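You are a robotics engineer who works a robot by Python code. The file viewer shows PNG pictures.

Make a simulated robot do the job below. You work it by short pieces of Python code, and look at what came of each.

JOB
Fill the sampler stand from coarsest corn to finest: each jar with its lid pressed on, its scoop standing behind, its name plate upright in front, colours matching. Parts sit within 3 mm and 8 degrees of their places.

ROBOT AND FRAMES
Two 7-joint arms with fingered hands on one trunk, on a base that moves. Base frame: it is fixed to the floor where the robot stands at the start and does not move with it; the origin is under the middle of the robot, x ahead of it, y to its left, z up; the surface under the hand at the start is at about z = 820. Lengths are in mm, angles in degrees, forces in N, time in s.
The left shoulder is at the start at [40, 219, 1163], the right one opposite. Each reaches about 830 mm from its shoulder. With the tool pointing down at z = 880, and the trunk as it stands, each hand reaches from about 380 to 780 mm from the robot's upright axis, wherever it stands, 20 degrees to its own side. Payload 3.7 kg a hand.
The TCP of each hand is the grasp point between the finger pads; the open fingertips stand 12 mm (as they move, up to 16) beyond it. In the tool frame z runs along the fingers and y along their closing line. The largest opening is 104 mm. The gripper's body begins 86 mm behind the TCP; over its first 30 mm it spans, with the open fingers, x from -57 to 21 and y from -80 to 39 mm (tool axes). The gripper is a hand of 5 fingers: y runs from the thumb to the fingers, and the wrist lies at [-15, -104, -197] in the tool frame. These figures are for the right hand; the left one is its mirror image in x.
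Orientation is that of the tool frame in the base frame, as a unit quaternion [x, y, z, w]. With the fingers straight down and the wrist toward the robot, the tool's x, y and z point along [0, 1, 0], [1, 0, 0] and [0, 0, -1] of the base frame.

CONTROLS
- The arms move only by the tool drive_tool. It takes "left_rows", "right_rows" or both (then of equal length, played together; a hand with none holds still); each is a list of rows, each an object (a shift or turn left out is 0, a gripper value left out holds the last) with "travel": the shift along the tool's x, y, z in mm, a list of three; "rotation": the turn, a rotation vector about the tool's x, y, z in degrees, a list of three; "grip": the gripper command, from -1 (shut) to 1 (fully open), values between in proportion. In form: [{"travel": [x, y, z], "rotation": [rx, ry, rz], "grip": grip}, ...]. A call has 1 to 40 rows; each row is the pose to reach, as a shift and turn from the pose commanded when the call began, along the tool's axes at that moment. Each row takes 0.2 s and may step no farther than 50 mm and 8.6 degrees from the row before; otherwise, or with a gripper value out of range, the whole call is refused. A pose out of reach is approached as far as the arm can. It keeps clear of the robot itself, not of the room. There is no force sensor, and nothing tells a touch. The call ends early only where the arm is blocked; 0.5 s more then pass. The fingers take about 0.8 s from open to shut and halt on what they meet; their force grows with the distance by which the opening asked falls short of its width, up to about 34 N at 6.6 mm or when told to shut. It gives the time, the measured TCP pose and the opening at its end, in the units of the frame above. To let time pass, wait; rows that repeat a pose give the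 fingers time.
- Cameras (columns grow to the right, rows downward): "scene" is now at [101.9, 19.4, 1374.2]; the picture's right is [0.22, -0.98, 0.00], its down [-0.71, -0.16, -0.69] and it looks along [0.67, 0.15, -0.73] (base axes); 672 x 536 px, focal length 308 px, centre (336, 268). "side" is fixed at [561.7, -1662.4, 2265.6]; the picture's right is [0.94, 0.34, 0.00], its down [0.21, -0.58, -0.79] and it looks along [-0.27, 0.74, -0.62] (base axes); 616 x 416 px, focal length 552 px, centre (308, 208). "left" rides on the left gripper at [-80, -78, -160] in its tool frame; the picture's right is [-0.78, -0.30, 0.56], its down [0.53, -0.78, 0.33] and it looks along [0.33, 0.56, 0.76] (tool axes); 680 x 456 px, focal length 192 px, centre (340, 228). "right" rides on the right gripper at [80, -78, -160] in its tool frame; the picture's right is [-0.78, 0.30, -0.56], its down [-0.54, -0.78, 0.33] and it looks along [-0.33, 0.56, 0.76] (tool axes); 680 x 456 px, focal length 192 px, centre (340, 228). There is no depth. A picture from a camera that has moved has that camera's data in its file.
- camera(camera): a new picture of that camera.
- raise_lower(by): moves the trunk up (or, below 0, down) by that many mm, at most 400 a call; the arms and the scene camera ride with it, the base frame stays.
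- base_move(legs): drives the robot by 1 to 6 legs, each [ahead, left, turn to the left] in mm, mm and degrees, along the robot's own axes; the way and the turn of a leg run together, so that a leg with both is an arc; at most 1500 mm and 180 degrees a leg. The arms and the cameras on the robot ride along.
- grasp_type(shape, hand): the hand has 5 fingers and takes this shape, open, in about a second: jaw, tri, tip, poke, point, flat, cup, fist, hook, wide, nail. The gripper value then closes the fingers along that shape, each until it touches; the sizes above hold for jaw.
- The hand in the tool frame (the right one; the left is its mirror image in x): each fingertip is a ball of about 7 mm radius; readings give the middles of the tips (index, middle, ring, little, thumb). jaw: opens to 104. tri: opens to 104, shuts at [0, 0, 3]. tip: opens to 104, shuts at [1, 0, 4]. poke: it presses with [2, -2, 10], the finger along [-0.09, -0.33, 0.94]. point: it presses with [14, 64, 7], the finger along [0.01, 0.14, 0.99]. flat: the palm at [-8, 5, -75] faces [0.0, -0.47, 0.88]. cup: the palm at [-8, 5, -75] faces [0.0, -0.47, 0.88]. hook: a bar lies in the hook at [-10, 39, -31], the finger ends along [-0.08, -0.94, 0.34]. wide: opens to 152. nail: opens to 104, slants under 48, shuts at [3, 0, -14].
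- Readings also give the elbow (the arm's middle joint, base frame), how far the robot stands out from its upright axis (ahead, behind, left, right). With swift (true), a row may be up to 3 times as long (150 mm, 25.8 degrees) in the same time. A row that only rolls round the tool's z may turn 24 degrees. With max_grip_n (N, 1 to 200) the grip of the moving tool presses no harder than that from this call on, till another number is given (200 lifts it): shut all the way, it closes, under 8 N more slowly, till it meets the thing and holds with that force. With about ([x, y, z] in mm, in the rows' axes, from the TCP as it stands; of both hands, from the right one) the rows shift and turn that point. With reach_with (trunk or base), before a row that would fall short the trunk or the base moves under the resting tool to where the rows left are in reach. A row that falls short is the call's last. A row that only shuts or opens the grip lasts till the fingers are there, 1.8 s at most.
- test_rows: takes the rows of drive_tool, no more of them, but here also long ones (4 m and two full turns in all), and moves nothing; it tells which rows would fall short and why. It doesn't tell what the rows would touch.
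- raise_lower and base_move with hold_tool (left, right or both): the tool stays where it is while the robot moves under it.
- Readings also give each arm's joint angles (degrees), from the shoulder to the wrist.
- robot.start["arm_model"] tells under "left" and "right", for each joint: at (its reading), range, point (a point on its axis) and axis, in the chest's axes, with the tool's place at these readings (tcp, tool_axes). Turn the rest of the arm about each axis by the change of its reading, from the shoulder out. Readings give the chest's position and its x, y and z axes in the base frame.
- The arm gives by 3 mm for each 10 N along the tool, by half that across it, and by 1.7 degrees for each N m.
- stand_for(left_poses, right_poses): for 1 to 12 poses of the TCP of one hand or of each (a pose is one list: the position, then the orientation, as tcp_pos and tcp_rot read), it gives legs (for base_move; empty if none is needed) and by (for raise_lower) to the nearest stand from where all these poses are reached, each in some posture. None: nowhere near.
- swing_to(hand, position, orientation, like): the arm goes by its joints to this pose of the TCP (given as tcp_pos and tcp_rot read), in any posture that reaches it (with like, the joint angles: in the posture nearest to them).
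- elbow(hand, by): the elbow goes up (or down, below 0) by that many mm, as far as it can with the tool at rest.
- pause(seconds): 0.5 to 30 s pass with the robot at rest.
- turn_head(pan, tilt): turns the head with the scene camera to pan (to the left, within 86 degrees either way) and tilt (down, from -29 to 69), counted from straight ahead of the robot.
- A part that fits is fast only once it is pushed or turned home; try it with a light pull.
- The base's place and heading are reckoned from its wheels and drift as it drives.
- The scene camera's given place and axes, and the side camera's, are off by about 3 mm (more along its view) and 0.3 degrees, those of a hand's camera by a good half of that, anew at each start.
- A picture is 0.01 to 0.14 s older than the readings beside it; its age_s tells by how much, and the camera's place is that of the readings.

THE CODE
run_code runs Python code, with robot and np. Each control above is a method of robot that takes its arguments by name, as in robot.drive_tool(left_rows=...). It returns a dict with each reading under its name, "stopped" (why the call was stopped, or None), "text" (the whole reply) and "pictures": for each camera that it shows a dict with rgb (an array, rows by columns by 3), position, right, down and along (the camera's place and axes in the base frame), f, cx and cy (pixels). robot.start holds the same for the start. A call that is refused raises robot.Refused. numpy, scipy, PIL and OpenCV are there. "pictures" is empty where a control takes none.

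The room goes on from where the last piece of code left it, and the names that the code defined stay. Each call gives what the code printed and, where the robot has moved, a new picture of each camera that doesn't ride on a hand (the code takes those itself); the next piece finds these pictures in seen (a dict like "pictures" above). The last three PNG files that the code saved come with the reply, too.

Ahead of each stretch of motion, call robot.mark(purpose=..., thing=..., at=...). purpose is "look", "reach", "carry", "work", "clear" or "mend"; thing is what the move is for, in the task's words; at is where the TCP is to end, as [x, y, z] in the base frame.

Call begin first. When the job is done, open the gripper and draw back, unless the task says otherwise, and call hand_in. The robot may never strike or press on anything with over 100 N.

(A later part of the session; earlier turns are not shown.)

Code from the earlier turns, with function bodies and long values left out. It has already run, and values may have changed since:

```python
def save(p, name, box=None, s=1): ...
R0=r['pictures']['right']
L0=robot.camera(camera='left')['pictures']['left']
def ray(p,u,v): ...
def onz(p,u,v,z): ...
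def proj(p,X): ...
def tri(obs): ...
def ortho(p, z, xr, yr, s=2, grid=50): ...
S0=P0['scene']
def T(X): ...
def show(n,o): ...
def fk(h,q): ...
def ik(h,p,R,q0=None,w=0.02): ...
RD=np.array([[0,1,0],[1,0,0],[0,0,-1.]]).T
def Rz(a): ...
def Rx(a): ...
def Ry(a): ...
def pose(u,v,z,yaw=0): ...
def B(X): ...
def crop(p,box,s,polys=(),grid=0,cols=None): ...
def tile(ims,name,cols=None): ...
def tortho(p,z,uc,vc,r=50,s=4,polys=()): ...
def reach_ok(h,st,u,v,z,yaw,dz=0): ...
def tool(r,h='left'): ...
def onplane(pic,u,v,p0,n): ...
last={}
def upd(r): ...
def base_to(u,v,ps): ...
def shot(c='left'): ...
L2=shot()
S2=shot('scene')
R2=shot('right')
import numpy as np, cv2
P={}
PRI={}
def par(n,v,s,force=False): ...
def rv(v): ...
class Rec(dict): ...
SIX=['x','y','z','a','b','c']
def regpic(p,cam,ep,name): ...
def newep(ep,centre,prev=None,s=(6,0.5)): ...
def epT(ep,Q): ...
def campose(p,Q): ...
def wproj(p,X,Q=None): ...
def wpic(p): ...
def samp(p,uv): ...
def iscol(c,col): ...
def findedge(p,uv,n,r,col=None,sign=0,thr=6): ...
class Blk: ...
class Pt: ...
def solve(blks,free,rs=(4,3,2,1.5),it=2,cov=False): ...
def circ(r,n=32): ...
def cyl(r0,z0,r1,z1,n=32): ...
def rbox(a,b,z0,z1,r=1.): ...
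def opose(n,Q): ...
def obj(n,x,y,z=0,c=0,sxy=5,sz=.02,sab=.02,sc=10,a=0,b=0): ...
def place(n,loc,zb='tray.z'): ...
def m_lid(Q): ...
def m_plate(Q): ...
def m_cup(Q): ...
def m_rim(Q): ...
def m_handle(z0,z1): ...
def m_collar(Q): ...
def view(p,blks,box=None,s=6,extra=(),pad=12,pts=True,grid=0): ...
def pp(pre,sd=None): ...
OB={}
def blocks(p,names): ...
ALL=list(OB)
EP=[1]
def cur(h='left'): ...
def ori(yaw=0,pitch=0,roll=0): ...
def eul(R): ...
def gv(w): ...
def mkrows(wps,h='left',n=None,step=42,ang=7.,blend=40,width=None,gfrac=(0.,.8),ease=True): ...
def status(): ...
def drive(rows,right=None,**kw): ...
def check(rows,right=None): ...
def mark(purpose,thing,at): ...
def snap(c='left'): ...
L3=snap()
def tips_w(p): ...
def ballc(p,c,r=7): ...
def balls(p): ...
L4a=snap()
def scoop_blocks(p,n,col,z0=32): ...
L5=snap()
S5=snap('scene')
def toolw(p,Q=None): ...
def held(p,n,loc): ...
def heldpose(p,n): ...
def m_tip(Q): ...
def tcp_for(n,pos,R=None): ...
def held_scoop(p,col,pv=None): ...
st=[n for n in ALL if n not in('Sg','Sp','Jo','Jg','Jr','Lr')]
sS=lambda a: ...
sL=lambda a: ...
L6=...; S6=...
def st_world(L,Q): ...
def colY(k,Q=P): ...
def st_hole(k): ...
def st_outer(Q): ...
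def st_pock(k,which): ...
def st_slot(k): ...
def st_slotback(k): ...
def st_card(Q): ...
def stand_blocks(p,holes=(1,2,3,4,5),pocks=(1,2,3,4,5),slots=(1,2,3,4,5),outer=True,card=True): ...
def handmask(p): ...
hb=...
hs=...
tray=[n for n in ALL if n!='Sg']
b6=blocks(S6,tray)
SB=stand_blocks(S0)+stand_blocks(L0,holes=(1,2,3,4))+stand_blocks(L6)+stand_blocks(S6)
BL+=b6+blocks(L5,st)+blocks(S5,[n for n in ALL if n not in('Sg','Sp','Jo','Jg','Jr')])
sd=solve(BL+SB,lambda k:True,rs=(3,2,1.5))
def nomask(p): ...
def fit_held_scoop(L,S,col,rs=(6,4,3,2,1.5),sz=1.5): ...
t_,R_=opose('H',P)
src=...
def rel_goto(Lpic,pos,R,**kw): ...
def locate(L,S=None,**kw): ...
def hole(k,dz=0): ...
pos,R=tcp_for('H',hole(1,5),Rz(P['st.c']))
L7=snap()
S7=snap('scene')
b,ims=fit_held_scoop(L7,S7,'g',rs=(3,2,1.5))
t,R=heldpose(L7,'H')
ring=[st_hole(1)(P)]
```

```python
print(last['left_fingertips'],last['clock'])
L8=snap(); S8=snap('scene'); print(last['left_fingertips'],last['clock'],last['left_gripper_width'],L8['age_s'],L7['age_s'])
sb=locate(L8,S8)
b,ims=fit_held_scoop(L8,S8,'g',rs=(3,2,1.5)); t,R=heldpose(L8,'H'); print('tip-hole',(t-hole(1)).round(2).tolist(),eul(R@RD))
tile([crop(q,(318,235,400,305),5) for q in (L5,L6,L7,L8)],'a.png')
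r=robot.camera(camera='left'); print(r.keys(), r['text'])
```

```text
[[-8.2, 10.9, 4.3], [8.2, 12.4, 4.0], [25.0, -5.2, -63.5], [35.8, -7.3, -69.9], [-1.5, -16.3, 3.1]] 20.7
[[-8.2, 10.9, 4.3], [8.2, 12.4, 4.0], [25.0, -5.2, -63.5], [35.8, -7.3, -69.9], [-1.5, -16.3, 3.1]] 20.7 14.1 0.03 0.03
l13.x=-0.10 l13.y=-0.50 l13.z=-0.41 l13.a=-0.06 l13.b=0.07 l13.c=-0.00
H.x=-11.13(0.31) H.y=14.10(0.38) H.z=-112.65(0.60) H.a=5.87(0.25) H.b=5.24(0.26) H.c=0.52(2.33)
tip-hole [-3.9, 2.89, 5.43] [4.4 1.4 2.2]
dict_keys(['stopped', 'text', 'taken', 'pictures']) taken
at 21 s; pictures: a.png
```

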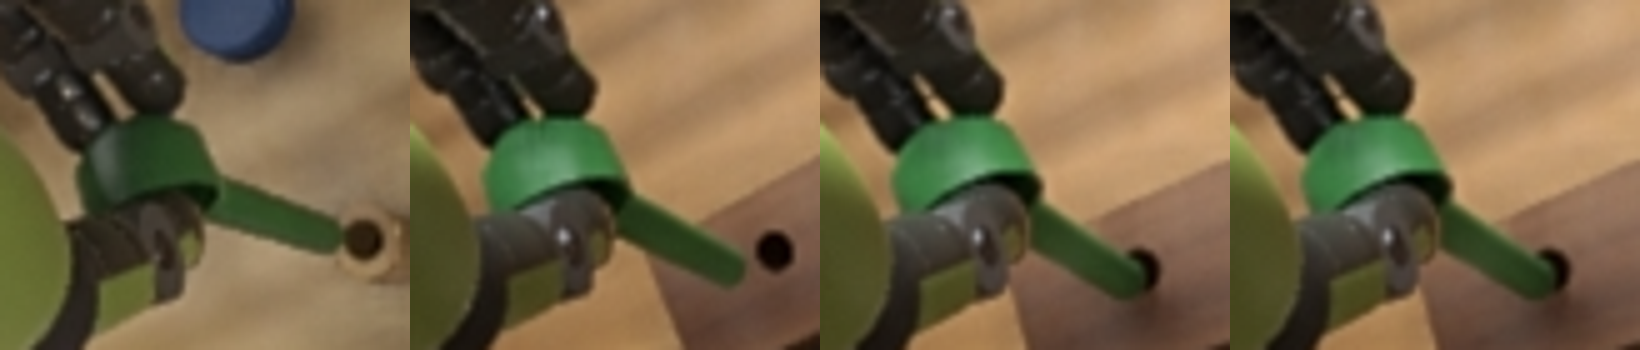

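```python
def scoop_state(col,k,rs=(3,2,1.5),show=True):
    L=snap(); S=snap('scene'); sb=locate(L,S)
    b,ims=fit_held_scoop(L,S,col,rs=rs); t,R=heldpose(L,'H'); e=t-hole(k); print('tip-hole',e.round(2).tolist(),'ypr',eul(R@RD),last['left_fingertips'][:2],last['left_fingertips'][4])
    ring=[st_hole(k)(P)]
    if show: tile([view(b[0].p,b,(330,245,400,300),8,ring),view(S,b,None,7,ring,pad=8)],'a.png')
    return L,e
p,R=cur(); drive(mkrows([(p+[4.4,-3.9,-3.0],None)],n=1))
L,e=scoop_state('g',1)
```

```text
tcp [591.2 657.3 983. ] ypr [3.8, -4.25, -3.3] w 13.6 q [98.3, 117.6, -88.9, 63.6, 104.7, -60.4, -29.1] elb [ 225.3  516.  1144.5] t 21.3
l15.x=-0.73 l15.y=-0.79 l15.z=-1.76 l15.a=-0.10 l15.b=0.09 l15.c=0.02
H.x=-9.77(0.32) H.y=15.19(0.38) H.z=-112.97(0.61) H.a=6.14(0.24) H.b=4.65(0.26) H.c=0.48(2.31)
tip-hole [2.6, 0.92, 1.85] ypr [4.4 0.9 2.5] [[-8.2, 10.9, 4.3], [8.2, 12.4, 4.0]] [0.3, -16.2, 3.3]
at 21 s; pictures: scene, side, a.png
```

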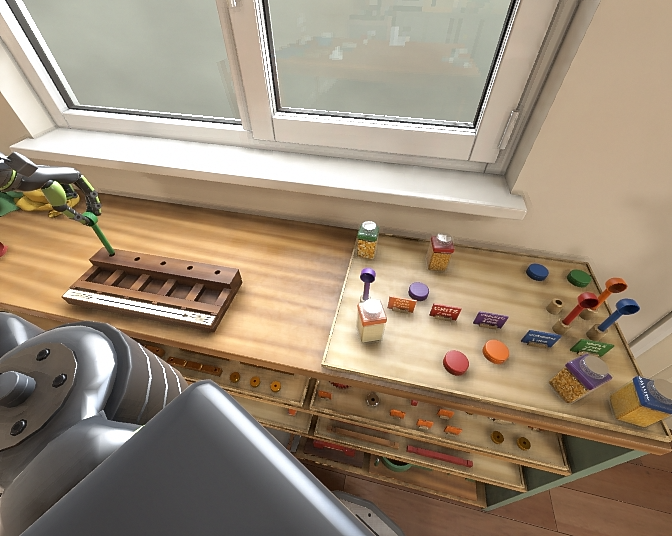

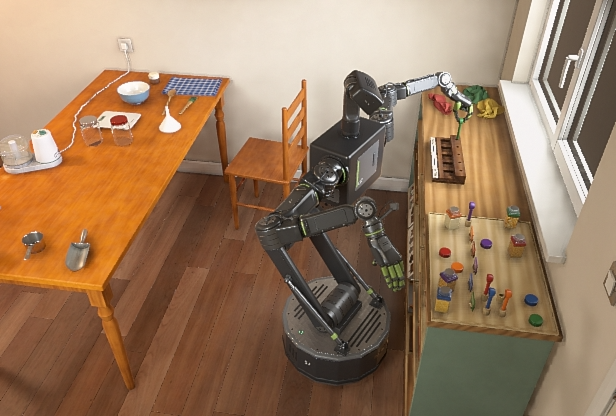

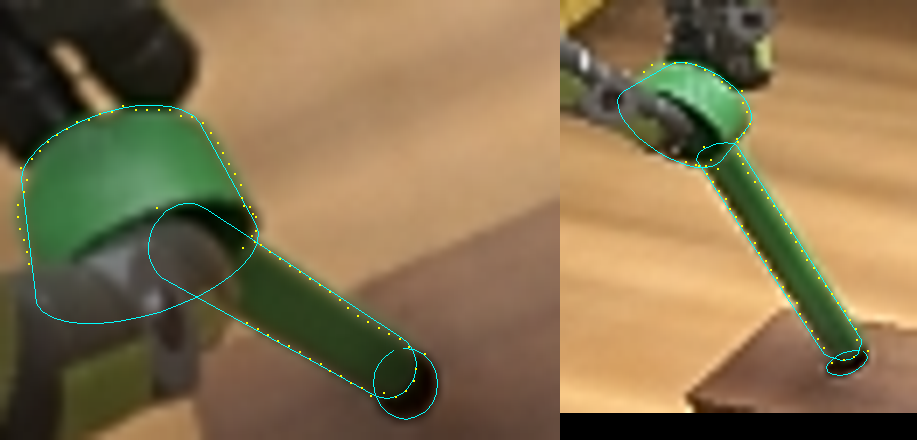

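```python
exec(open('/workdir/fitlib.py').read().split('def regpic')[1].split('EPC={}')[0].replace('(0.25,0.05)','(1.0,0.12)').join(['def regpic','']))
p,R=cur()
def steps(ds,grip=None):
    """rows from shifts in the table frame"""
    p,R=cur(); return [dict(travel=[float(x) for x in R.T@np.array(d,float)]) for d in ds]
drive(steps([[-2.4,-1.4,-0.5],[-2.4,-1.4,-6]]))
L,e=scoop_state('g',1)
```

```text
tcp [588.8 655.4 977.2] ypr [3.8, -4.25, -3.3] w 13.5 q [98.7, 118.2, -90.1, 64.4, 104.9, -59.6, -29.1] elb [ 224.2  514.3 1145.3] t 22.0
l17.x=-0.04 l17.y=-0.53 l17.z=-1.31 l17.a=-0.05 l17.b=0.11 l17.c=0.06
H.x=-10.78(0.30) H.y=15.62(0.36) H.z=-112.91(0.64) H.a=6.29(0.24) H.b=5.15(0.25) H.c=0.31(2.35)
tip-hole [-0.61, 0.0, -3.91] ypr [4.2 1.5 2.7] [[-8.2, 10.9, 4.3], [8.2, 12.4, 4.0]] [0.3, -16.2, 3.3]
at 22 s; pictures: scene, side, a.png
```

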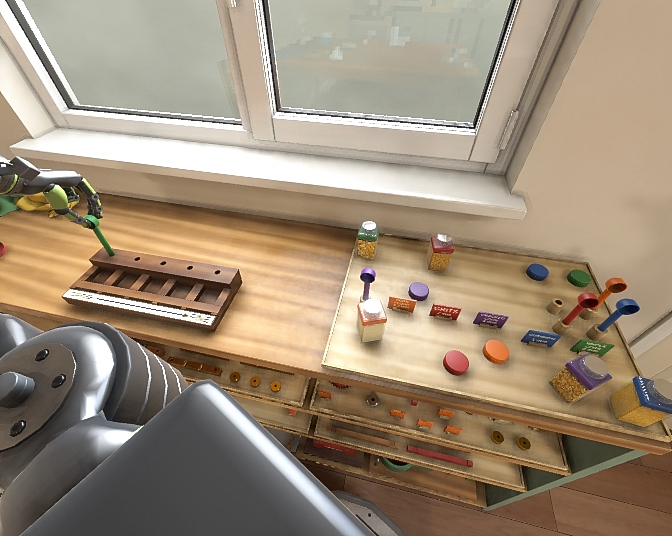

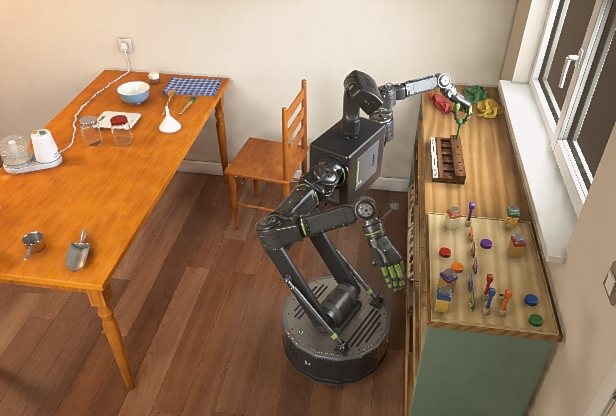

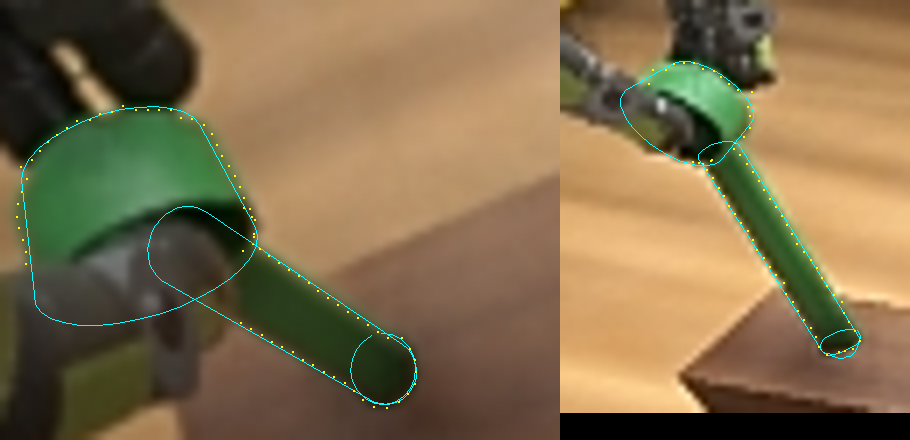

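```python
def rel_path(Lpic,wps,**kw):
    tw,Rw=toolw(Lpic); p,Rc=cur()
    return mkrows([(p+(np.array(pos)-tw),R@Rw.T@Rc) for pos,R in wps],**kw)
Rt=Rz(3.0)
w1=tcp_for('H',hole(1,-9),Rt); w2=tcp_for('H',hole(1,-28),Rt); print(w1[0],eul(w1[1]))
drive(rel_path(L,[w1,w2],n=5,blend=3,ease=False))
def held_scoop(p,col,pv=None): 
    deep=max(0,P['sd.z1']-heldpose(p,'H')[0][2]) if heldpose(p,'H')[0][1]>300 else 0
    if deep>1: return [Blk(pv or p,held(p,'H',m_cup),'hull',col=col,sig=1.),Blk(pv or p,held(p,'H',m_handle(deep+1,85)),'side',col=col)]
    return [Blk(pv or p,held(p,'H',m_cup),'hull',col=col,sig=1.),Blk(pv or p,held(p,'H',m_tip),'hull',col=col)]
L,e=scoop_state('g',1)
```

```text
[586.2 660.2 973.8] [ 2.7 -5.5 -6.1]
tcp [586.9 660.3 953.4] ypr [2.6, -5.91, -5.86] w 12.3 q [104.1, 118.0, -96.1, 59.7, 109.8, -59.0, -35.8] elb [ 227.7  512.  1130.6] t 23.5
l19.x=0.06 l19.y=-1.20 l19.z=-0.38 l19.a=-0.09 l19.b=0.06 l19.c=-0.04
H.x=-11.14(1.22) H.y=16.44(1.03) H.z=-112.65(0.82) H.a=6.71(0.72) H.b=5.49(0.83) H.c=-1.98(2.33)
tip-hole [0.51, 1.19, -28.34] ypr [0.7 0.  0.6] [[-8.2, 10.9, 4.3], [9.4, 12.6, 4.1]] [1.5, -15.9, 2.4]
at 23 s; pictures: scene, side, a.png
```

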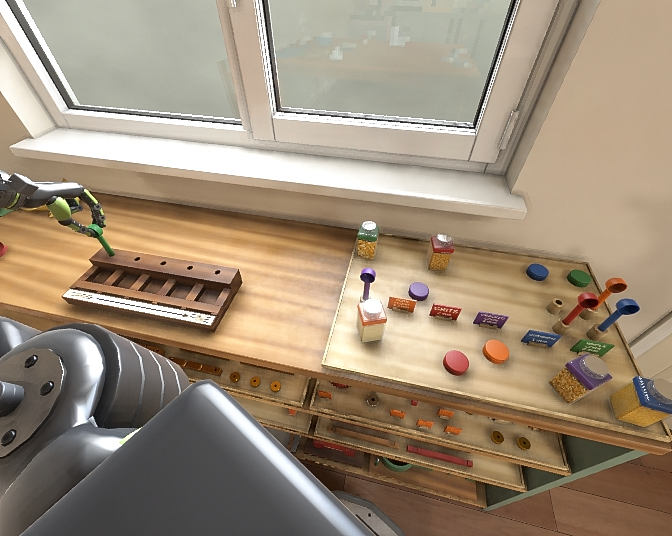

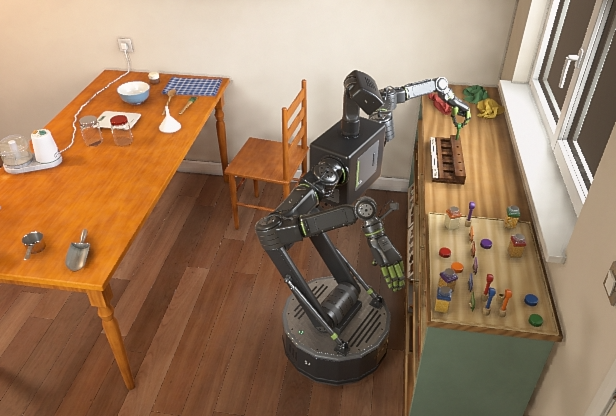

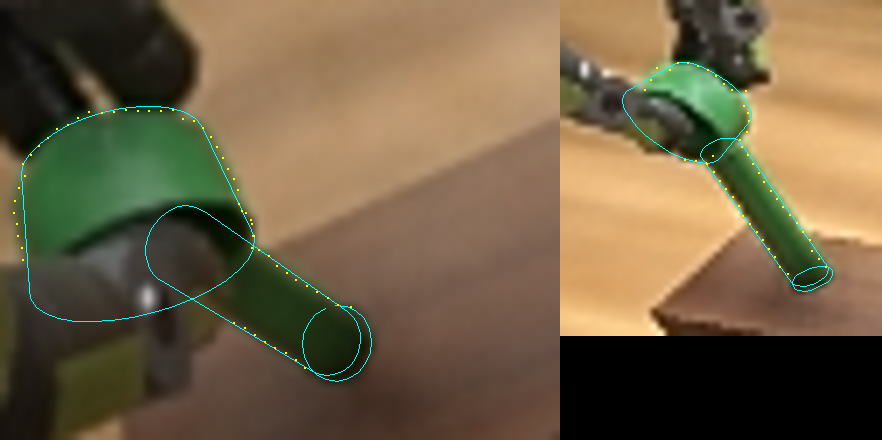

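```python
rows=steps([[0,0,-3]]*3); rows[1]['grip']=gv(20); rows[2]['grip']=gv(32)
drive(rows[:1]); mark('clear','green scoop',cur()[0]+[0,0,60]); drive([dict(grip=gv(22)),dict(grip=gv(32))])
def placed_scoop(col,k,Ls,name='a.png',z=-31):
    n='S'+col; h=hole(k)
    if not P.get(n+'.placed'): obj(n,h[0],h[1],P['sd.z1']+z-P['tray.z'],c=P['st.c'],sxy=.6,sz=4,sab=1.5,sc=6); P[n+'.placed']=1
    b=[]
    for L in Ls: b+=[Blk(L,place(n,m_cup),'hull',col=col),Blk(L,place(n,m_handle(42,85)),'side',col=col)]
    sd=solve(b,lambda q:q.startswith(n+'.'),rs=(5,3,2,1.5)); pp(n+'.',sd); print('depth',round(P['sd.z1']-P['tray.z']-P[n+'.z'],1),'off',(np.array([P[n+'.x'],P[n+'.y']])-h[:2]))
    if name: tile([view(L,b,None,8,pad=10) for L in Ls],name)
L=snap(); S=snap('scene'); locate(L,S); placed_scoop('g',1,[nomask(L),S])
```

```text
tcp [587.2 660.1 950.3] ypr [2.6, -5.91, -5.86] w 12.5 q [104.4, 118.0, -96.6, 59.6, 109.9, -58.7, -36.1] elb [ 223.   513.7 1129.2] t 24.1
tcp [587.2 660.2 950. ] ypr [2.6, -5.91, -5.86] w 29.8 q [104.4, 118.0, -96.7, 59.5, 110.0, -58.7, -36.1] elb [ 223.   513.7 1129.2] t 25.7
l21.x=0.32 l21.y=-0.67 l21.z=-1.80 l21.a=-0.06 l21.b=0.17 l21.c=0.10
Sg.x=585.05(0.45) Sg.y=663.97(0.47) Sg.z=10.68(0.57) Sg.a=0.39(0.32) Sg.b=0.54(0.33) Sg.c=-5.27(1.02) Sg.placed=1.00
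depth 31.5 off [-0.4  0.7]
at 26 s; pictures: scene, side, a.png
```

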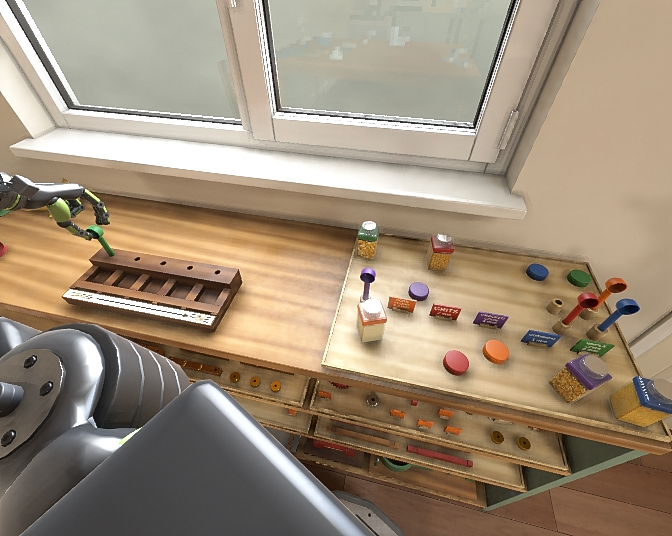

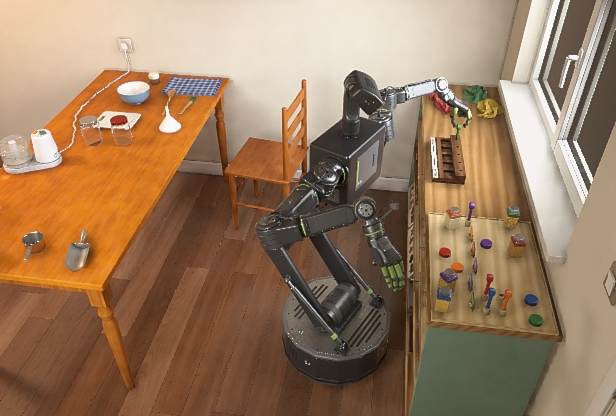

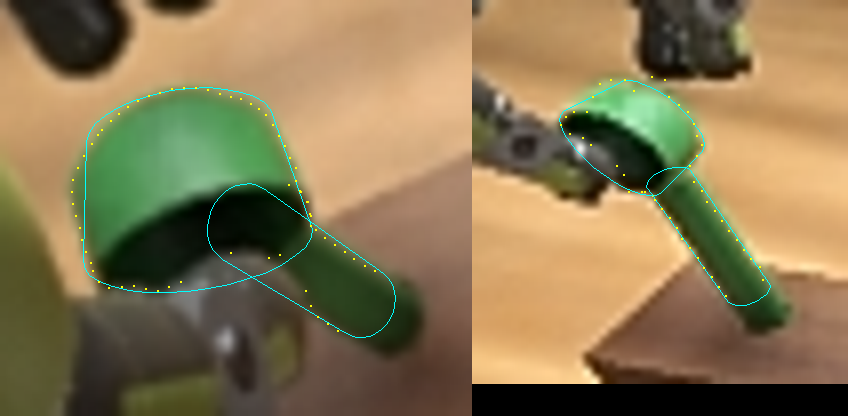

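```python
par('cup.ri',13.8,1); par('cup.xm',2,2); par('cup.rm',14,1)
def m_cup(Q):
    c=np.r_[cyl(Q['cup.r0'],Q['cup.x0'],Q['cup.r1'],Q['cup.x1']),cyl(Q['cup.rm'],Q['cup.x1']-3,Q['cup.r0'],Q['cup.x0']+.01)[:32]]; return np.c_[c[:,2],c[:,0],c[:,1]+Q['cup.z']]
def m_mouth(Q):
    a=np.radians(np.linspace(20,160,11)); c=np.c_[np.full(11,Q['cup.x0']),np.cos(a)*Q['cup.ri'],np.sin(a)*Q['cup.ri']+Q['cup.z']]
    return np.stack([c[:-1],c[1:]],1).reshape(-1,3)
PRI['cup.r1']=(11.5,2)
# shape from the tray pictures (the green scoop was still in its holder in those)
obj('Sq',681.3,-344.5,sab=1,sc=5)
bb=[]
for q in (L3,L4a,R2,S2,L2,L5,R0):
    for n in ('Sq','Sr','So','Sb','Sp'):
        if (n=='Sq' and q is L5) or (n=='Sp')!=(q is R0): continue
        col='g' if n=='Sq' else n[1]
        bb+=[Blk(q,place(n,m_cup),'hull',col=col),Blk(q,place(n,m_handle(32,85)),'side',col=col)]
        if n in('Sq','So') and q in (L3,L4a,R2,S2) if False else (n in('Sq','So') and q['nm'] in (L3['nm'],L4a['nm'],'R2','S2')): bb.append(Blk(q,place(n,m_mouth),'segs',thr=10,sig=.4))
sd=solve(bb,lambda k:k.split('.')[0] in('cup','han','Sq','Sr','So','Sb','Sp',L4a['nm']),rs=(2,1.5,1.5)); pp('cup',sd); pp('han')
for n in ('Sq','Sr','So','Sb','Sp'): pp(n+'.')
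Ln=nomask(L)
def fit_placed(n,col,Ls):
    b=[]
    for q in Ls: b+=[Blk(q,place(n,m_cup),'hull',col=col),Blk(q,place(n,m_handle(42,85)),'side',col=col),Blk(q,place(n,m_mouth),'segs',thr=10,sig=.4)]
    sd=solve(b,lambda q:q.startswith(n+'.'),rs=(2,1.5,1.5)); pp(n+'.',sd); return b
b=fit_placed('Sg','g',[Ln,S])
tile([view(L4a,bb,(328,248,372,288),11),view(Ln,b,(328,250,372,290),11),view(S,b,(80,220,110,250),14)],'a.png')
```

```text
cup.r0=14.68(0.06) cup.r1=10.02(0.20) cup.x0=-8.32(0.13) cup.x1=9.01(0.19) cup.z=101.61(0.13) cup.ri=12.93(0.17) cup.xm=2.00 cup.rm=13.46(0.06)
han.r=5.74
Sq.x=681.77 Sq.y=-343.92 Sq.z=-0.00 Sq.a=0.15 Sq.b=-0.48 Sq.c=-0.13
Sr.x=629.18 Sr.y=-344.55 Sr.z=0.00 Sr.a=-0.27 Sr.b=-0.05 Sr.c=0.52
So.x=681.96 So.y=-407.81 So.z=-0.00 So.a=0.04 So.b=-0.51 So.c=0.61
Sb.x=628.27 Sb.y=-407.13 Sb.z=0.00 Sb.a=0.59 Sb.b=0.53 Sb.c=-0.20
Sp.x=600.99 Sp.y=54.98 Sp.z=0.00 Sp.a=-1.03 Sp.b=0.18 Sp.c=0.65
Sg.x=585.06(0.42) Sg.y=663.92(0.47) Sg.z=10.52(0.48) Sg.a=0.14(0.30) Sg.b=0.63(0.27) Sg.c=2.39(0.87) Sg.placed=1.00
at 26 s; pictures: a.png
```

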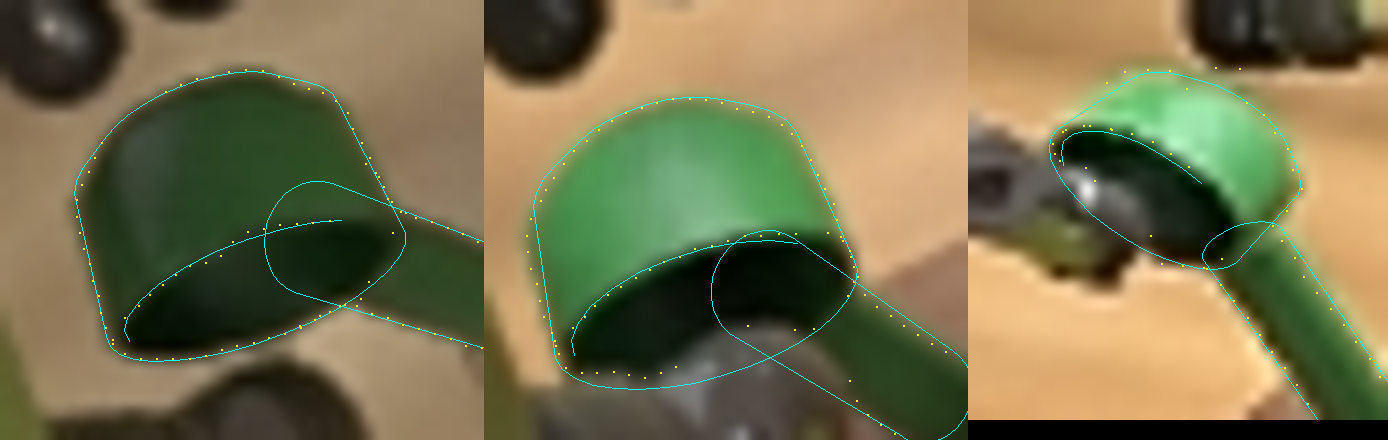

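```python
for n in ('Sp','Sr','So','Sb'): OB[n]=[(place(n,m_cup),'hull'),(place(n,m_handle(32,85)),'side')]
print('first grasp, cup from tcp',np.array([P['Sq.x'],P['Sq.y'],P['tray.z']+P['cup.z']])-toolw(L4a)[0])
ONTRAY=[n for n in ALL if n!='Sg']
def tlocate(L,names=None,free=(),rs=(4,3,2,1.5)):
    L['mask']=handmask(L); b=blocks(L,names or ONTRAY)
    sd=solve(b,lambda k:k.split('.')[0]==L['nm'] or k.split('.')[0] in free,rs=rs); pp(L['nm']+'.'); 
    for n in free: pp(n+'.')
    print('tool',toolw(L)[0],eul(toolw(L)[1])); return b
p,R=cur()
rows=mkrows([(p+[0,0,45],None),([590,560,1005],ori(0)),([601,100,1005],None),([601,55,982],None)],step=46,blend=25)
rows[0]['grip']=gv(32)
mark('reach','purple scoop',[601,55,940])
drive(rows)
L=snap(); b=tlocate(L); view(L,b,(300,150,560,400),4.5,balls(L)).save('a.png')
```

```text
first grasp, cup from tcp [  1.5  -0.3 -11.6]
tcp [600.5  56.3 985.7] ypr [-0.21, 0.0, -0.0] w 29.8 q [80.6, 60.0, -75.3, 128.2, 52.9, -97.9, 87.4] elb [ 487.1  363.1 1144.7] t 30.2
l23.x=-0.43 l23.y=0.07 l23.z=0.99 l23.a=0.15 l23.b=0.15 l23.c=-0.07
tool [600.2  55.6 985. ] [-0.1  0.  -0.3]
at 30 s; pictures: scene, side, a.png
```

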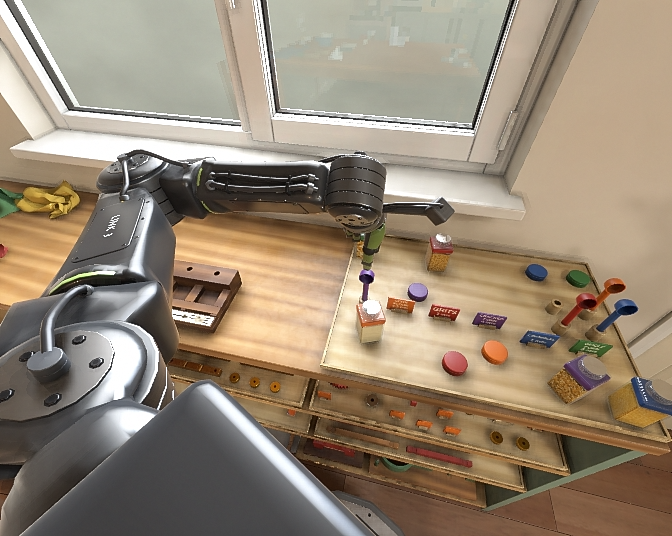

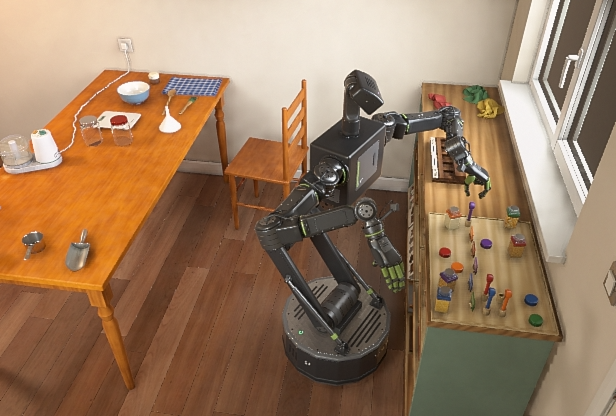

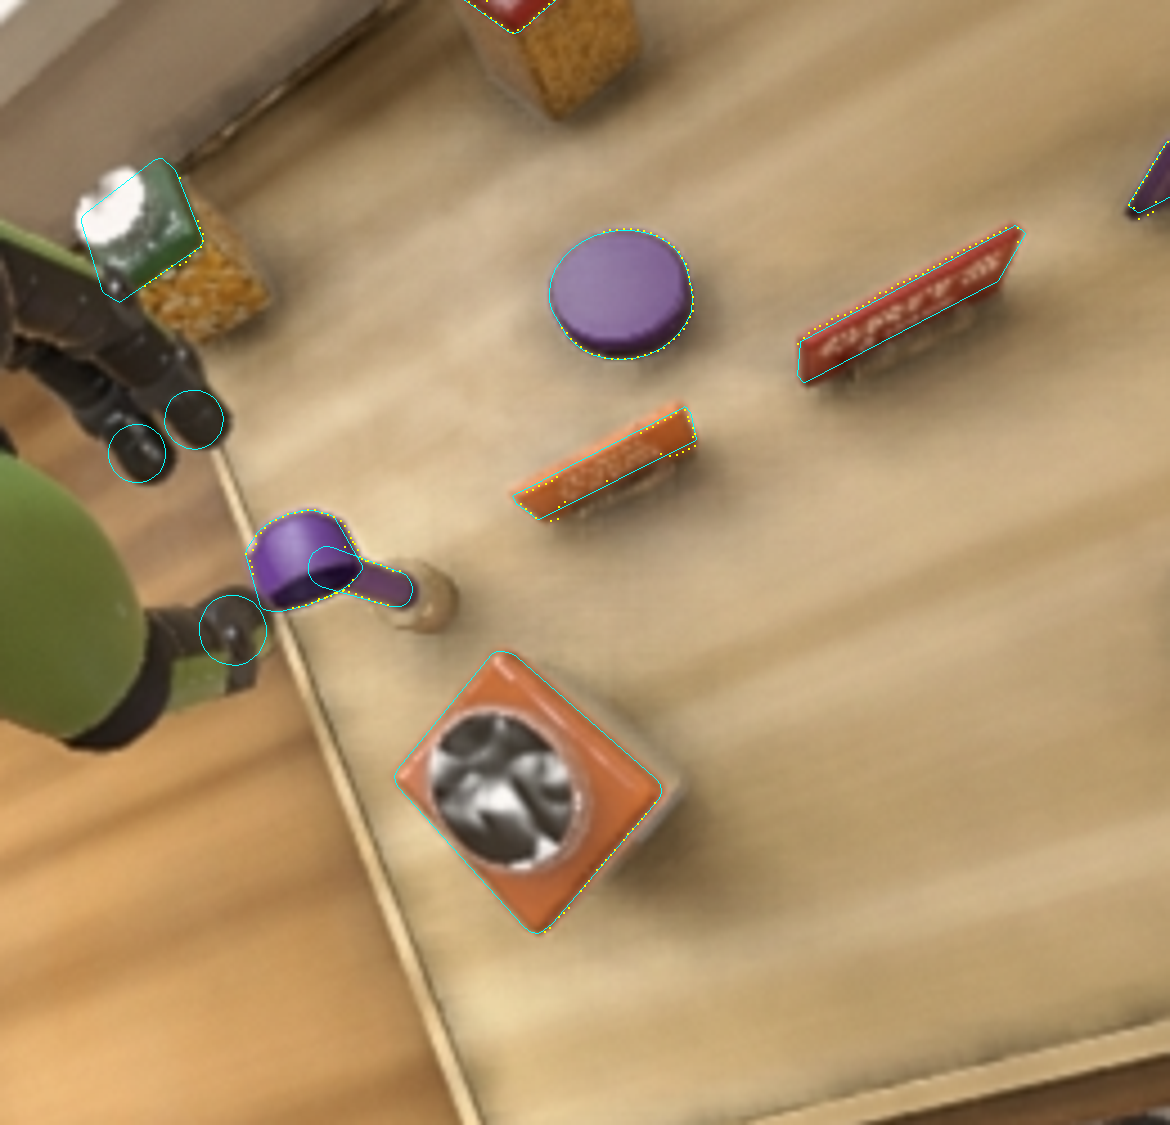

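```python
def cupc(n):
    t,R=opose(n,P); return t+R@[0,0,P['cup.z']]+[0,0,P['tray.z']]
def grab_scoop(n,L,off=(1.0,0.7,11.0),F=6):
    tgt=cupc(n)+off
    drive(rel_goto(L,tgt,ori(P[n+'.c']),n=4))
    L=snap(); b=tlocate(L,free=(n,)); tgt=cupc(n)+off; e=tgt-toolw(L)[0]; print('err',e)
    if np.abs(e).max()>4: return None
    rows=steps([e]) if np.abs(e).max()>.7 else []
    rows.append(dict(rows[-1] if rows else {},grip=-1.0))
    drive(rows,max_grip_n=F); print(last['left_fingertips'])
    L2_=snap(); ONTRAY.remove(n); tlocate(L2_)
    obj('H',*(cupc(n)-toolw(L2_)[0])[:2],P['tray.z']-toolw(L2_)[0][2],sxy=5,sz=1.0,sab=5,sc=5); pp('H.')
    return L,L2_
res=grab_scoop('Sp',L)
if res:
    mark('carry','purple scoop',hole(2,82))
    drive(mkrows([(cur()[0]+[0,0,50],None)],n=4))
    L=snap(); tlocate(L); b,ims=fit_held_scoop(L,None,'p',rs=(3,2,1.5),sz=.7)
    tile([view(q,[],(318,235,400,305),5,balls(q)) for q in res]+ims,'a.png')
```

```text
tcp [601.9  57.1 939.1] ypr [0.84, 0.16, 0.02] w 29.8 q [76.6, 60.3, -80.7, 127.7, 46.5, -93.4, 90.9] elb [ 486.4  366.4 1128.9] t 31.3
l24.x=-0.09 l24.y=0.77 l24.z=0.83 l24.a=0.07 l24.b=0.29 l24.c=-0.05
Sp.x=601.56 Sp.y=55.82 Sp.z=-0.00 Sp.a=0.05 Sp.b=-0.49 Sp.c=1.43
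tool [600.9  57.7 938.1] [ 0.8  0.2 -0.1]
err [ 0.8 -1.3  0.7]
tcp [601.4  57.6 939.3] ypr [0.84, 0.16, 0.02] w 14.6 q [76.8, 60.0, -80.6, 127.4, 46.7, -93.5, 90.7] elb [ 485.6  365.6 1126.4] t 32.6
[[-9.1, 12.6, 4.2], [7.5, 13.1, 3.8], [25.1, -6.7, -57.8], [36.3, -7.8, -64.0], [0.3, -16.4, 3.1]]
l25.x=-1.03 l25.y=0.39 l25.z=0.46 l25.a=0.11 l25.b=0.13 l25.c=-0.07
tool [602.1  56.4 939.1] [ 0.8  0.2 -0.1]
H.x=-1.39 H.y=-0.66 H.z=-112.91 H.a=0.00 H.b=0.00 H.c=0.00
tcp [602.9  57.2 988.5] ypr [0.84, 0.16, 0.02] w 12.8 q [81.8, 59.7, -75.8, 127.6, 53.8, -98.6, 87.8] elb [ 489.3  362.4 1143.2] t 33.9
l26.x=0.50 l26.y=0.45 l26.z=-0.86 l26.a=-0.01 l26.b=0.19 l26.c=-0.01
tool [602.   56.3 988.3] [ 0.8  0.2 -0.1]
H.x=-6.67(0.35) H.y=-1.48(0.38) H.z=-113.14(0.67) H.a=-0.45(0.27) H.b=3.16(0.27) H.c=-0.44(2.62)
at 34 s; pictures: scene, side, a.png
```

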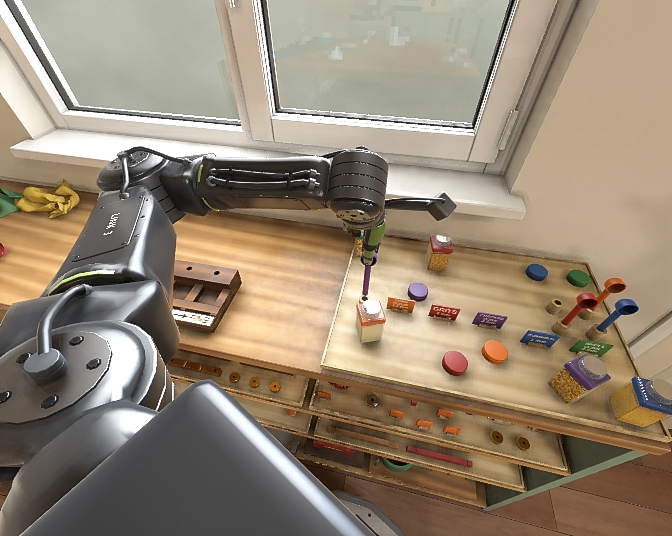

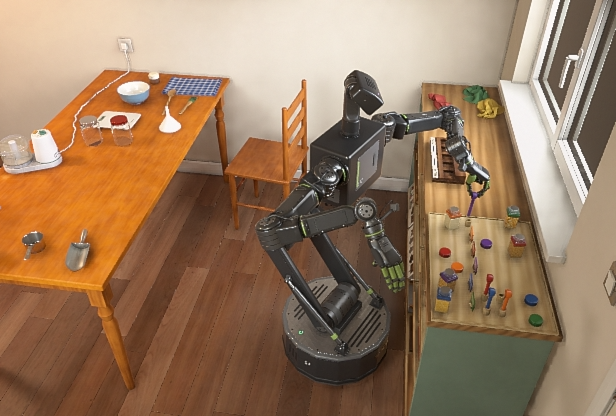

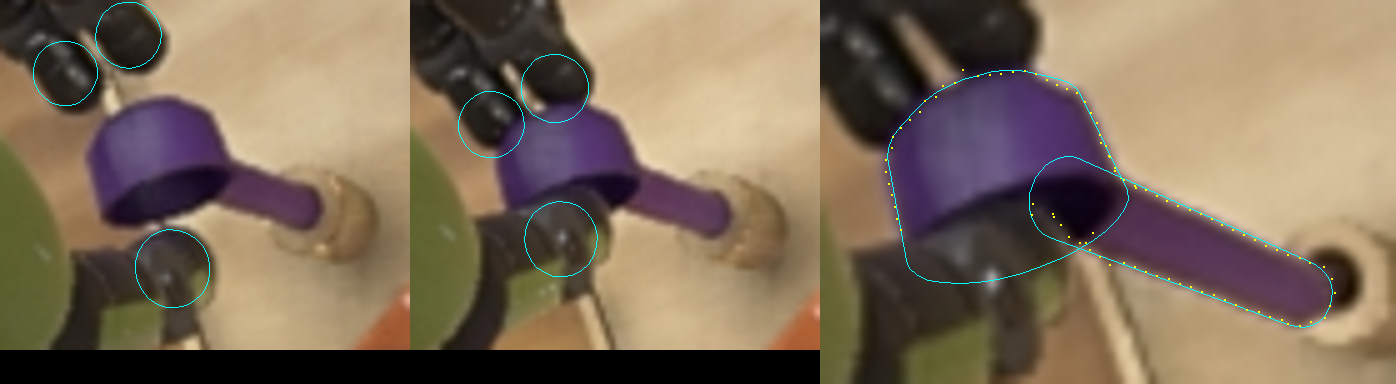

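```python
Rs=Rz(P['st.c'])
pos,R=tcp_for('H',hole(2,10),Rs)
drive(rel_path(L,[([602,100,1012],toolw(L)[1]),(pos+[0,-30,16],R),(pos,R)],step=46,blend=30))
L,e=scoop_state('p',2,rs=(6,4,3,2,1.5))
```

```text
tcp [587.7 595.9 992.5] ypr [0.93, -3.33, 0.83] w 11.8 q [91.1, 123.3, -86.7, 84.2, 98.4, -54.8, -16.1] elb [ 191.1  514.6 1162.8] t 37.8
l27.x=-1.09 l27.y=-1.44 l27.z=-0.11 l27.a=0.01 l27.b=0.09 l27.c=0.09
H.x=-6.04(0.31) H.y=-1.61(0.38) H.z=-113.70(0.68) H.a=-0.86(0.25) H.b=3.04(0.23) H.c=-0.09(2.51)
tip-hole [1.88, -1.13, 11.47] ypr [ 0.8 -0.1  0. ] [[-7.3, 13.1, 4.6], [8.5, 12.5, 4.1]] [0.3, -16.4, 3.1]
at 38 s; pictures: scene, side, a.png
```

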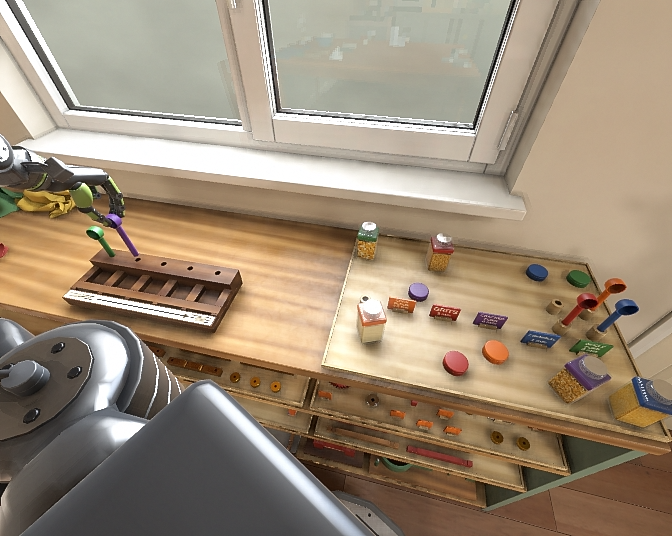

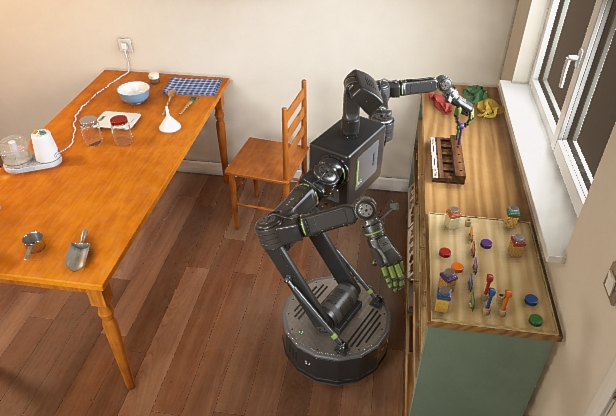

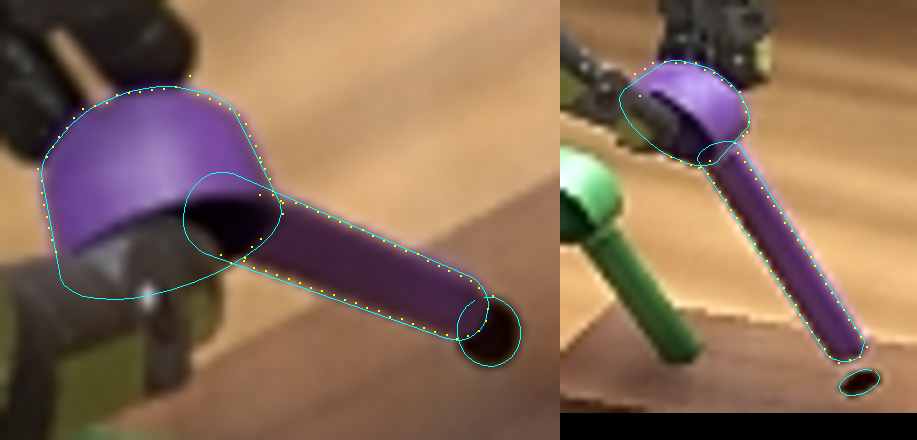

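```python
def insert_scoop(col,k,L,e):
    z0=P['H.z']
    drive(steps([[-e[0]*.8,-e[1]*.8,-(e[2]-2)*.5],[-e[0],-e[1],-(e[2]-2)],[-e[0],-e[1],-(e[2]+4)]]))
    L,e=scoop_state(col,k)
    if np.hypot(*e[:2])>1.3 or e[2]>-2.5 or P['H.z']-z0>1.5: print('NOT IN'); return L,e
    Rt=Rz(P['st.c'])
    drive(rel_path(L,[tcp_for('H',hole(k,-12),Rt),tcp_for('H',hole(k,-31.5),Rt)],n=4,blend=3,ease=False))
    L,e=scoop_state(col,k,show=False)
    if e[2]>-28: print('NOT DOWN'); return L,e
    mark('clear',dict(g='green',p='purple',r='red',b='blue',o='orange')[col]+' scoop',cur()[0]+[0,0,45])
    drive([dict(grip=gv(32))])
    L=snap(); S=snap('scene'); locate(L,S); n='S'+col; h=hole(k)
    obj(n,h[0],h[1],10.6,c=P['st.c'],sxy=.6,sz=4,sab=1.5,sc=6); Ln=nomask(L)
    b=fit_placed(n,col,[Ln,S]); print('depth',round(P['sd.z1']-P['tray.z']-P[n+'.z'],1))
    tile([view(q,b,None,8,pad=10) for q in (Ln,S)],'b.png'); return L,None
L,e=insert_scoop('p',2,L,e)
```

```text
tcp [586.7 595.6 977.5] ypr [0.93, -3.33, 0.83] w 12.6 q [91.9, 123.7, -89.6, 84.3, 98.7, -52.7, -16.9] elb [ 192.3  516.7 1159.6] t 38.8
l29.x=0.56 l29.y=-0.84 l29.z=-1.07 l29.a=-0.10 l29.b=0.10 l29.c=0.09
H.x=-4.48(1.20) H.y=-0.23(1.33) H.z=-113.46(0.88) H.a=0.05(0.87) H.b=1.93(0.79) H.c=-1.74(2.47)
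tip-hole [1.16, 1.87, -3.03] ypr [-0.8 -1.1  0.9] [[-7.9, 12.9, 4.2], [8.5, 12.5, 4.1]] [0.3, -16.4, 3.1]
NOT IN
at 39 s; pictures: scene, side, a.png
```

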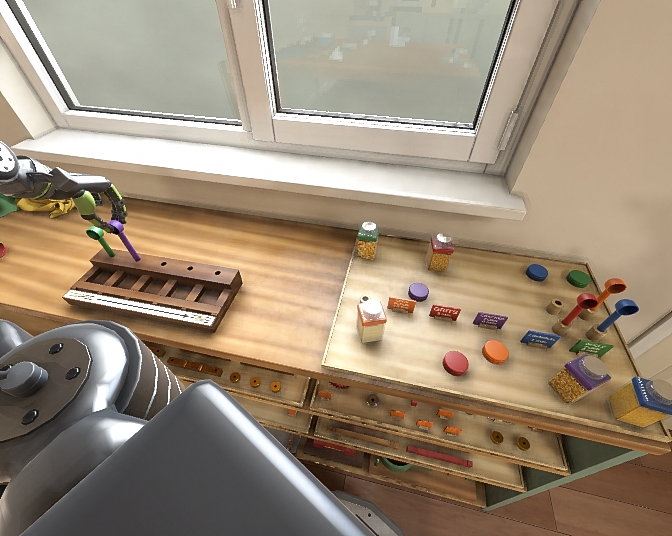

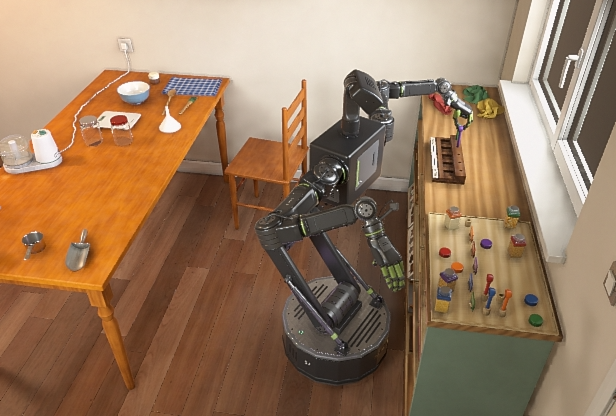

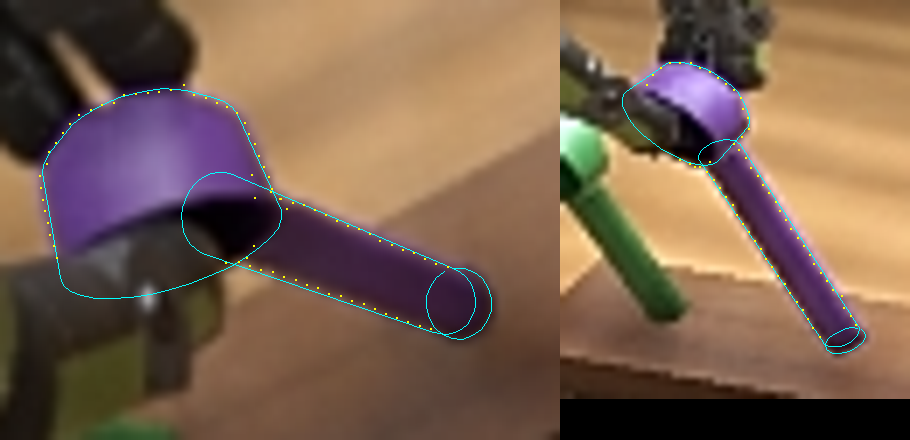

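```python
def held_scoop(p,col,pv=None): 
    t=heldpose(p,'H')[0]; deep=max(0,P['sd.z1']-t[2]) if t[1]>300 else 0
    return [Blk(pv or p,held(p,'H',m_cup),'hull',col=col,sig=1.),Blk(pv or p,held(p,'H',m_handle(deep,85) if deep>2 else m_tip),'hull',col=col)]
def finish_scoop(col,k,L):
    Rt=Rz(P['st.c'])
    drive(rel_path(L,[tcp_for('H',hole(k,-12),Rt),tcp_for('H',hole(k,-31.5),Rt)],n=4,blend=3,ease=False))
    L,e=scoop_state(col,k,show=False)
    if e[2]>-28: print('NOT DOWN'); return L,e
    mark('clear',dict(g='green',p='purple',r='red',b='blue',o='orange')[col]+' scoop',cur()[0]+[0,0,45])
    drive([dict(grip=gv(32))])
    L=snap(); S=snap('scene'); locate(L,S); n='S'+col; h=hole(k)
    obj(n,h[0],h[1],10.6,c=P['st.c'],sxy=.6,sz=4,sab=1.5,sc=6); Ln=nomask(L)
    b=fit_placed(n,col,[Ln,S]); print('depth',round(P['sd.z1']-P['tray.z']-P[n+'.z'],1))
    tile([view(q,b,None,8,pad=10) for q in (Ln,S)],'b.png'); return L,None
def insert_scoop(col,k,L,e):
    z0=P['H.z']
    drive(steps([[-e[0]*.8,-e[1]*.8,-(e[2]-2)*.5],[-e[0],-e[1],-(e[2]-2)],[-e[0],-e[1],-(e[2]+4.5)]]))
    L,e=scoop_state(col,k)
    if np.hypot(*e[:2])>1.4 or e[2]>-2.5 or P['H.z']-z0>1.5: print('NOT IN'); return L,e
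    return finish_scoop(col,k,L)
L,e=scoop_state('p',2,show=False)
if np.hypot(*e[:2])<1.4: L,e=finish_scoop('p',2,L)
```

```text
l31.x=0.55 l31.y=-0.83 l31.z=-1.07 l31.a=-0.10 l31.b=0.10 l31.c=0.09
H.x=-6.48(0.30) H.y=-2.57(0.36) H.z=-113.49(0.68) H.a=-1.38(0.24) H.b=3.13(0.23) H.c=-1.66(2.50)
tip-hole [-0.79, -0.5, -3.2] ypr [-0.7  0.  -0.5] [[-7.9, 12.9, 4.2], [8.5, 12.5, 4.1]] [0.3, -16.4, 3.1]
tcp [587.3 596.2 948.6] ypr [2.08, -3.12, 1.29] w 12.7 q [92.7, 123.8, -94.2, 85.0, 97.1, -48.5, -15.1] elb [ 190.   513.8 1153.1] t 40.0
l33.x=0.61 l33.y=-0.53 l33.z=0.04 l33.a=-0.10 l33.b=0.12 l33.c=0.10
H.x=-6.64(0.40) H.y=-2.73(0.47) H.z=-113.50(0.72) H.a=-1.39(0.33) H.b=3.16(0.33) H.c=-2.30(2.53)
tip-hole [-0.77, -0.34, -31.43] ypr [-0.1  0.2 -0.1] [[-7.8, 12.2, 2.9], [8.5, 12.5, 4.1]] [0.3, -16.4, 3.1]
tcp [587.3 596.2 949. ] ypr [2.24, -3.2, 1.36] w 30.3 q [92.7, 123.8, -94.2, 85.1, 97.1, -48.5, -15.1] elb [ 191.1  515.9 1155.1] t 41.5
l35.x=0.66 l35.y=-0.51 l35.z=-0.04 l35.a=-0.10 l35.b=0.11 l35.c=0.10
Sp.x=585.96(0.40) Sp.y=595.67(0.46) Sp.z=10.74(0.53) Sp.a=-0.09(0.32) Sp.b=0.59(0.25) Sp.c=-0.26(0.62)
depth 31.5
at 42 s; pictures: scene, side, b.png
```

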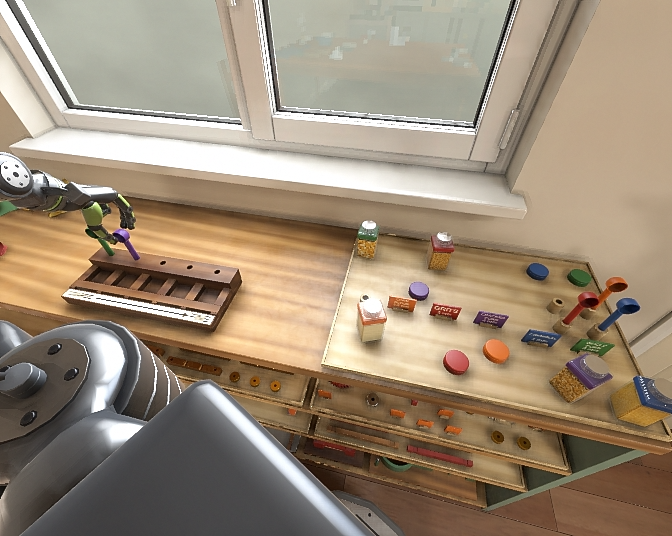

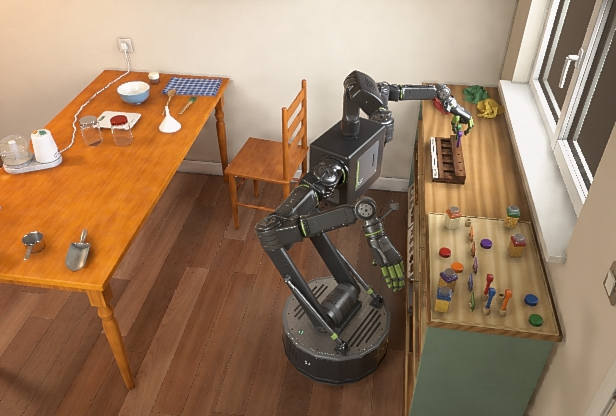

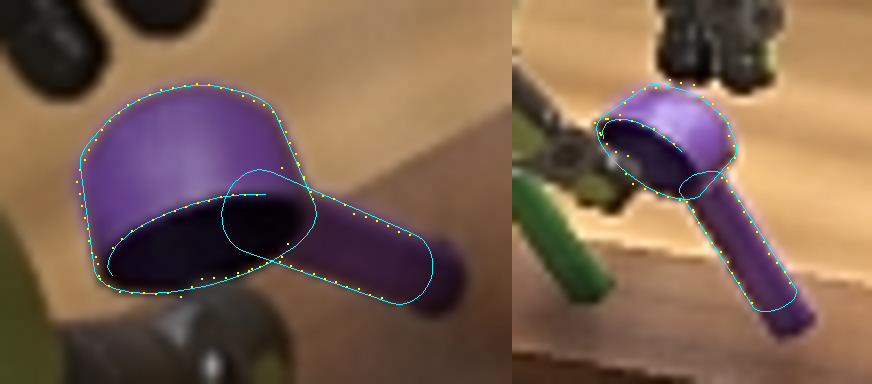

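```python
mark('reach','red scoop',cupc('Sr')+[1,.7,11])
p,R=cur()
rows=mkrows([(p+[0,0,48],None),([592,500,1003],ori(0)),([625,-100,1003],None),([630,-344+160,984],None)],step=46,blend=25)
t=robot.test_rows(left_rows=rows)['text']; print(len(rows),t[:60])
def step_base(v,u=90,ps=-25):
    base_to(u,v,ps); newep(EP[0]+1,(u,v),prev=EP[0]); EP[0]+=1
    S=snap('scene'); b=blocks(S,ONTRAY)
    solve(b,lambda k:k.split('.')[0]=='e%d'%EP[0],rs=(5,4,3,2)); pp('e%d.'%EP[0]); status(); return S
if t.startswith('every'):
    drive(rows); S=step_base(-140)
    L=snap(); b=tlocate(L); view(L,b,(300,170,520,400),4,balls(L)).save('a.png')
```

```text
21 every row is in reach
left fingertips at the last pose, as n
tcp [ 631.1 -184.8  985.3] ypr [0.2, -0.07, -0.09] w 30.3 q [85.5, 15.3, -80.1, 85.2, 47.3, -99.1, 88.7] elb [ 530.3  126.9 1143.8] t 46.9
base [  88.8 -143.7] -25.2 t 48.9
e3.u=-0.40 e3.v=0.01 e3.t=-0.28
tcp [ 630.6 -345.   985.2] ypr [-0.01, -0.07, -0.09] w 30.3 q [85.5, 15.4, -80.1, 85.3, 47.3, -99.1, 88.7] elb [ 528.   -33.6 1144.3] t 48.9
l38.x=0.07 l38.y=0.16 l38.z=-0.67 l38.a=-0.05 l38.b=0.03 l38.c=-0.05
tool [ 629.8 -345.8  985. ] [ 0.1 -0.1 -0. ]
at 49 s; pictures: scene, side, a.png
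```

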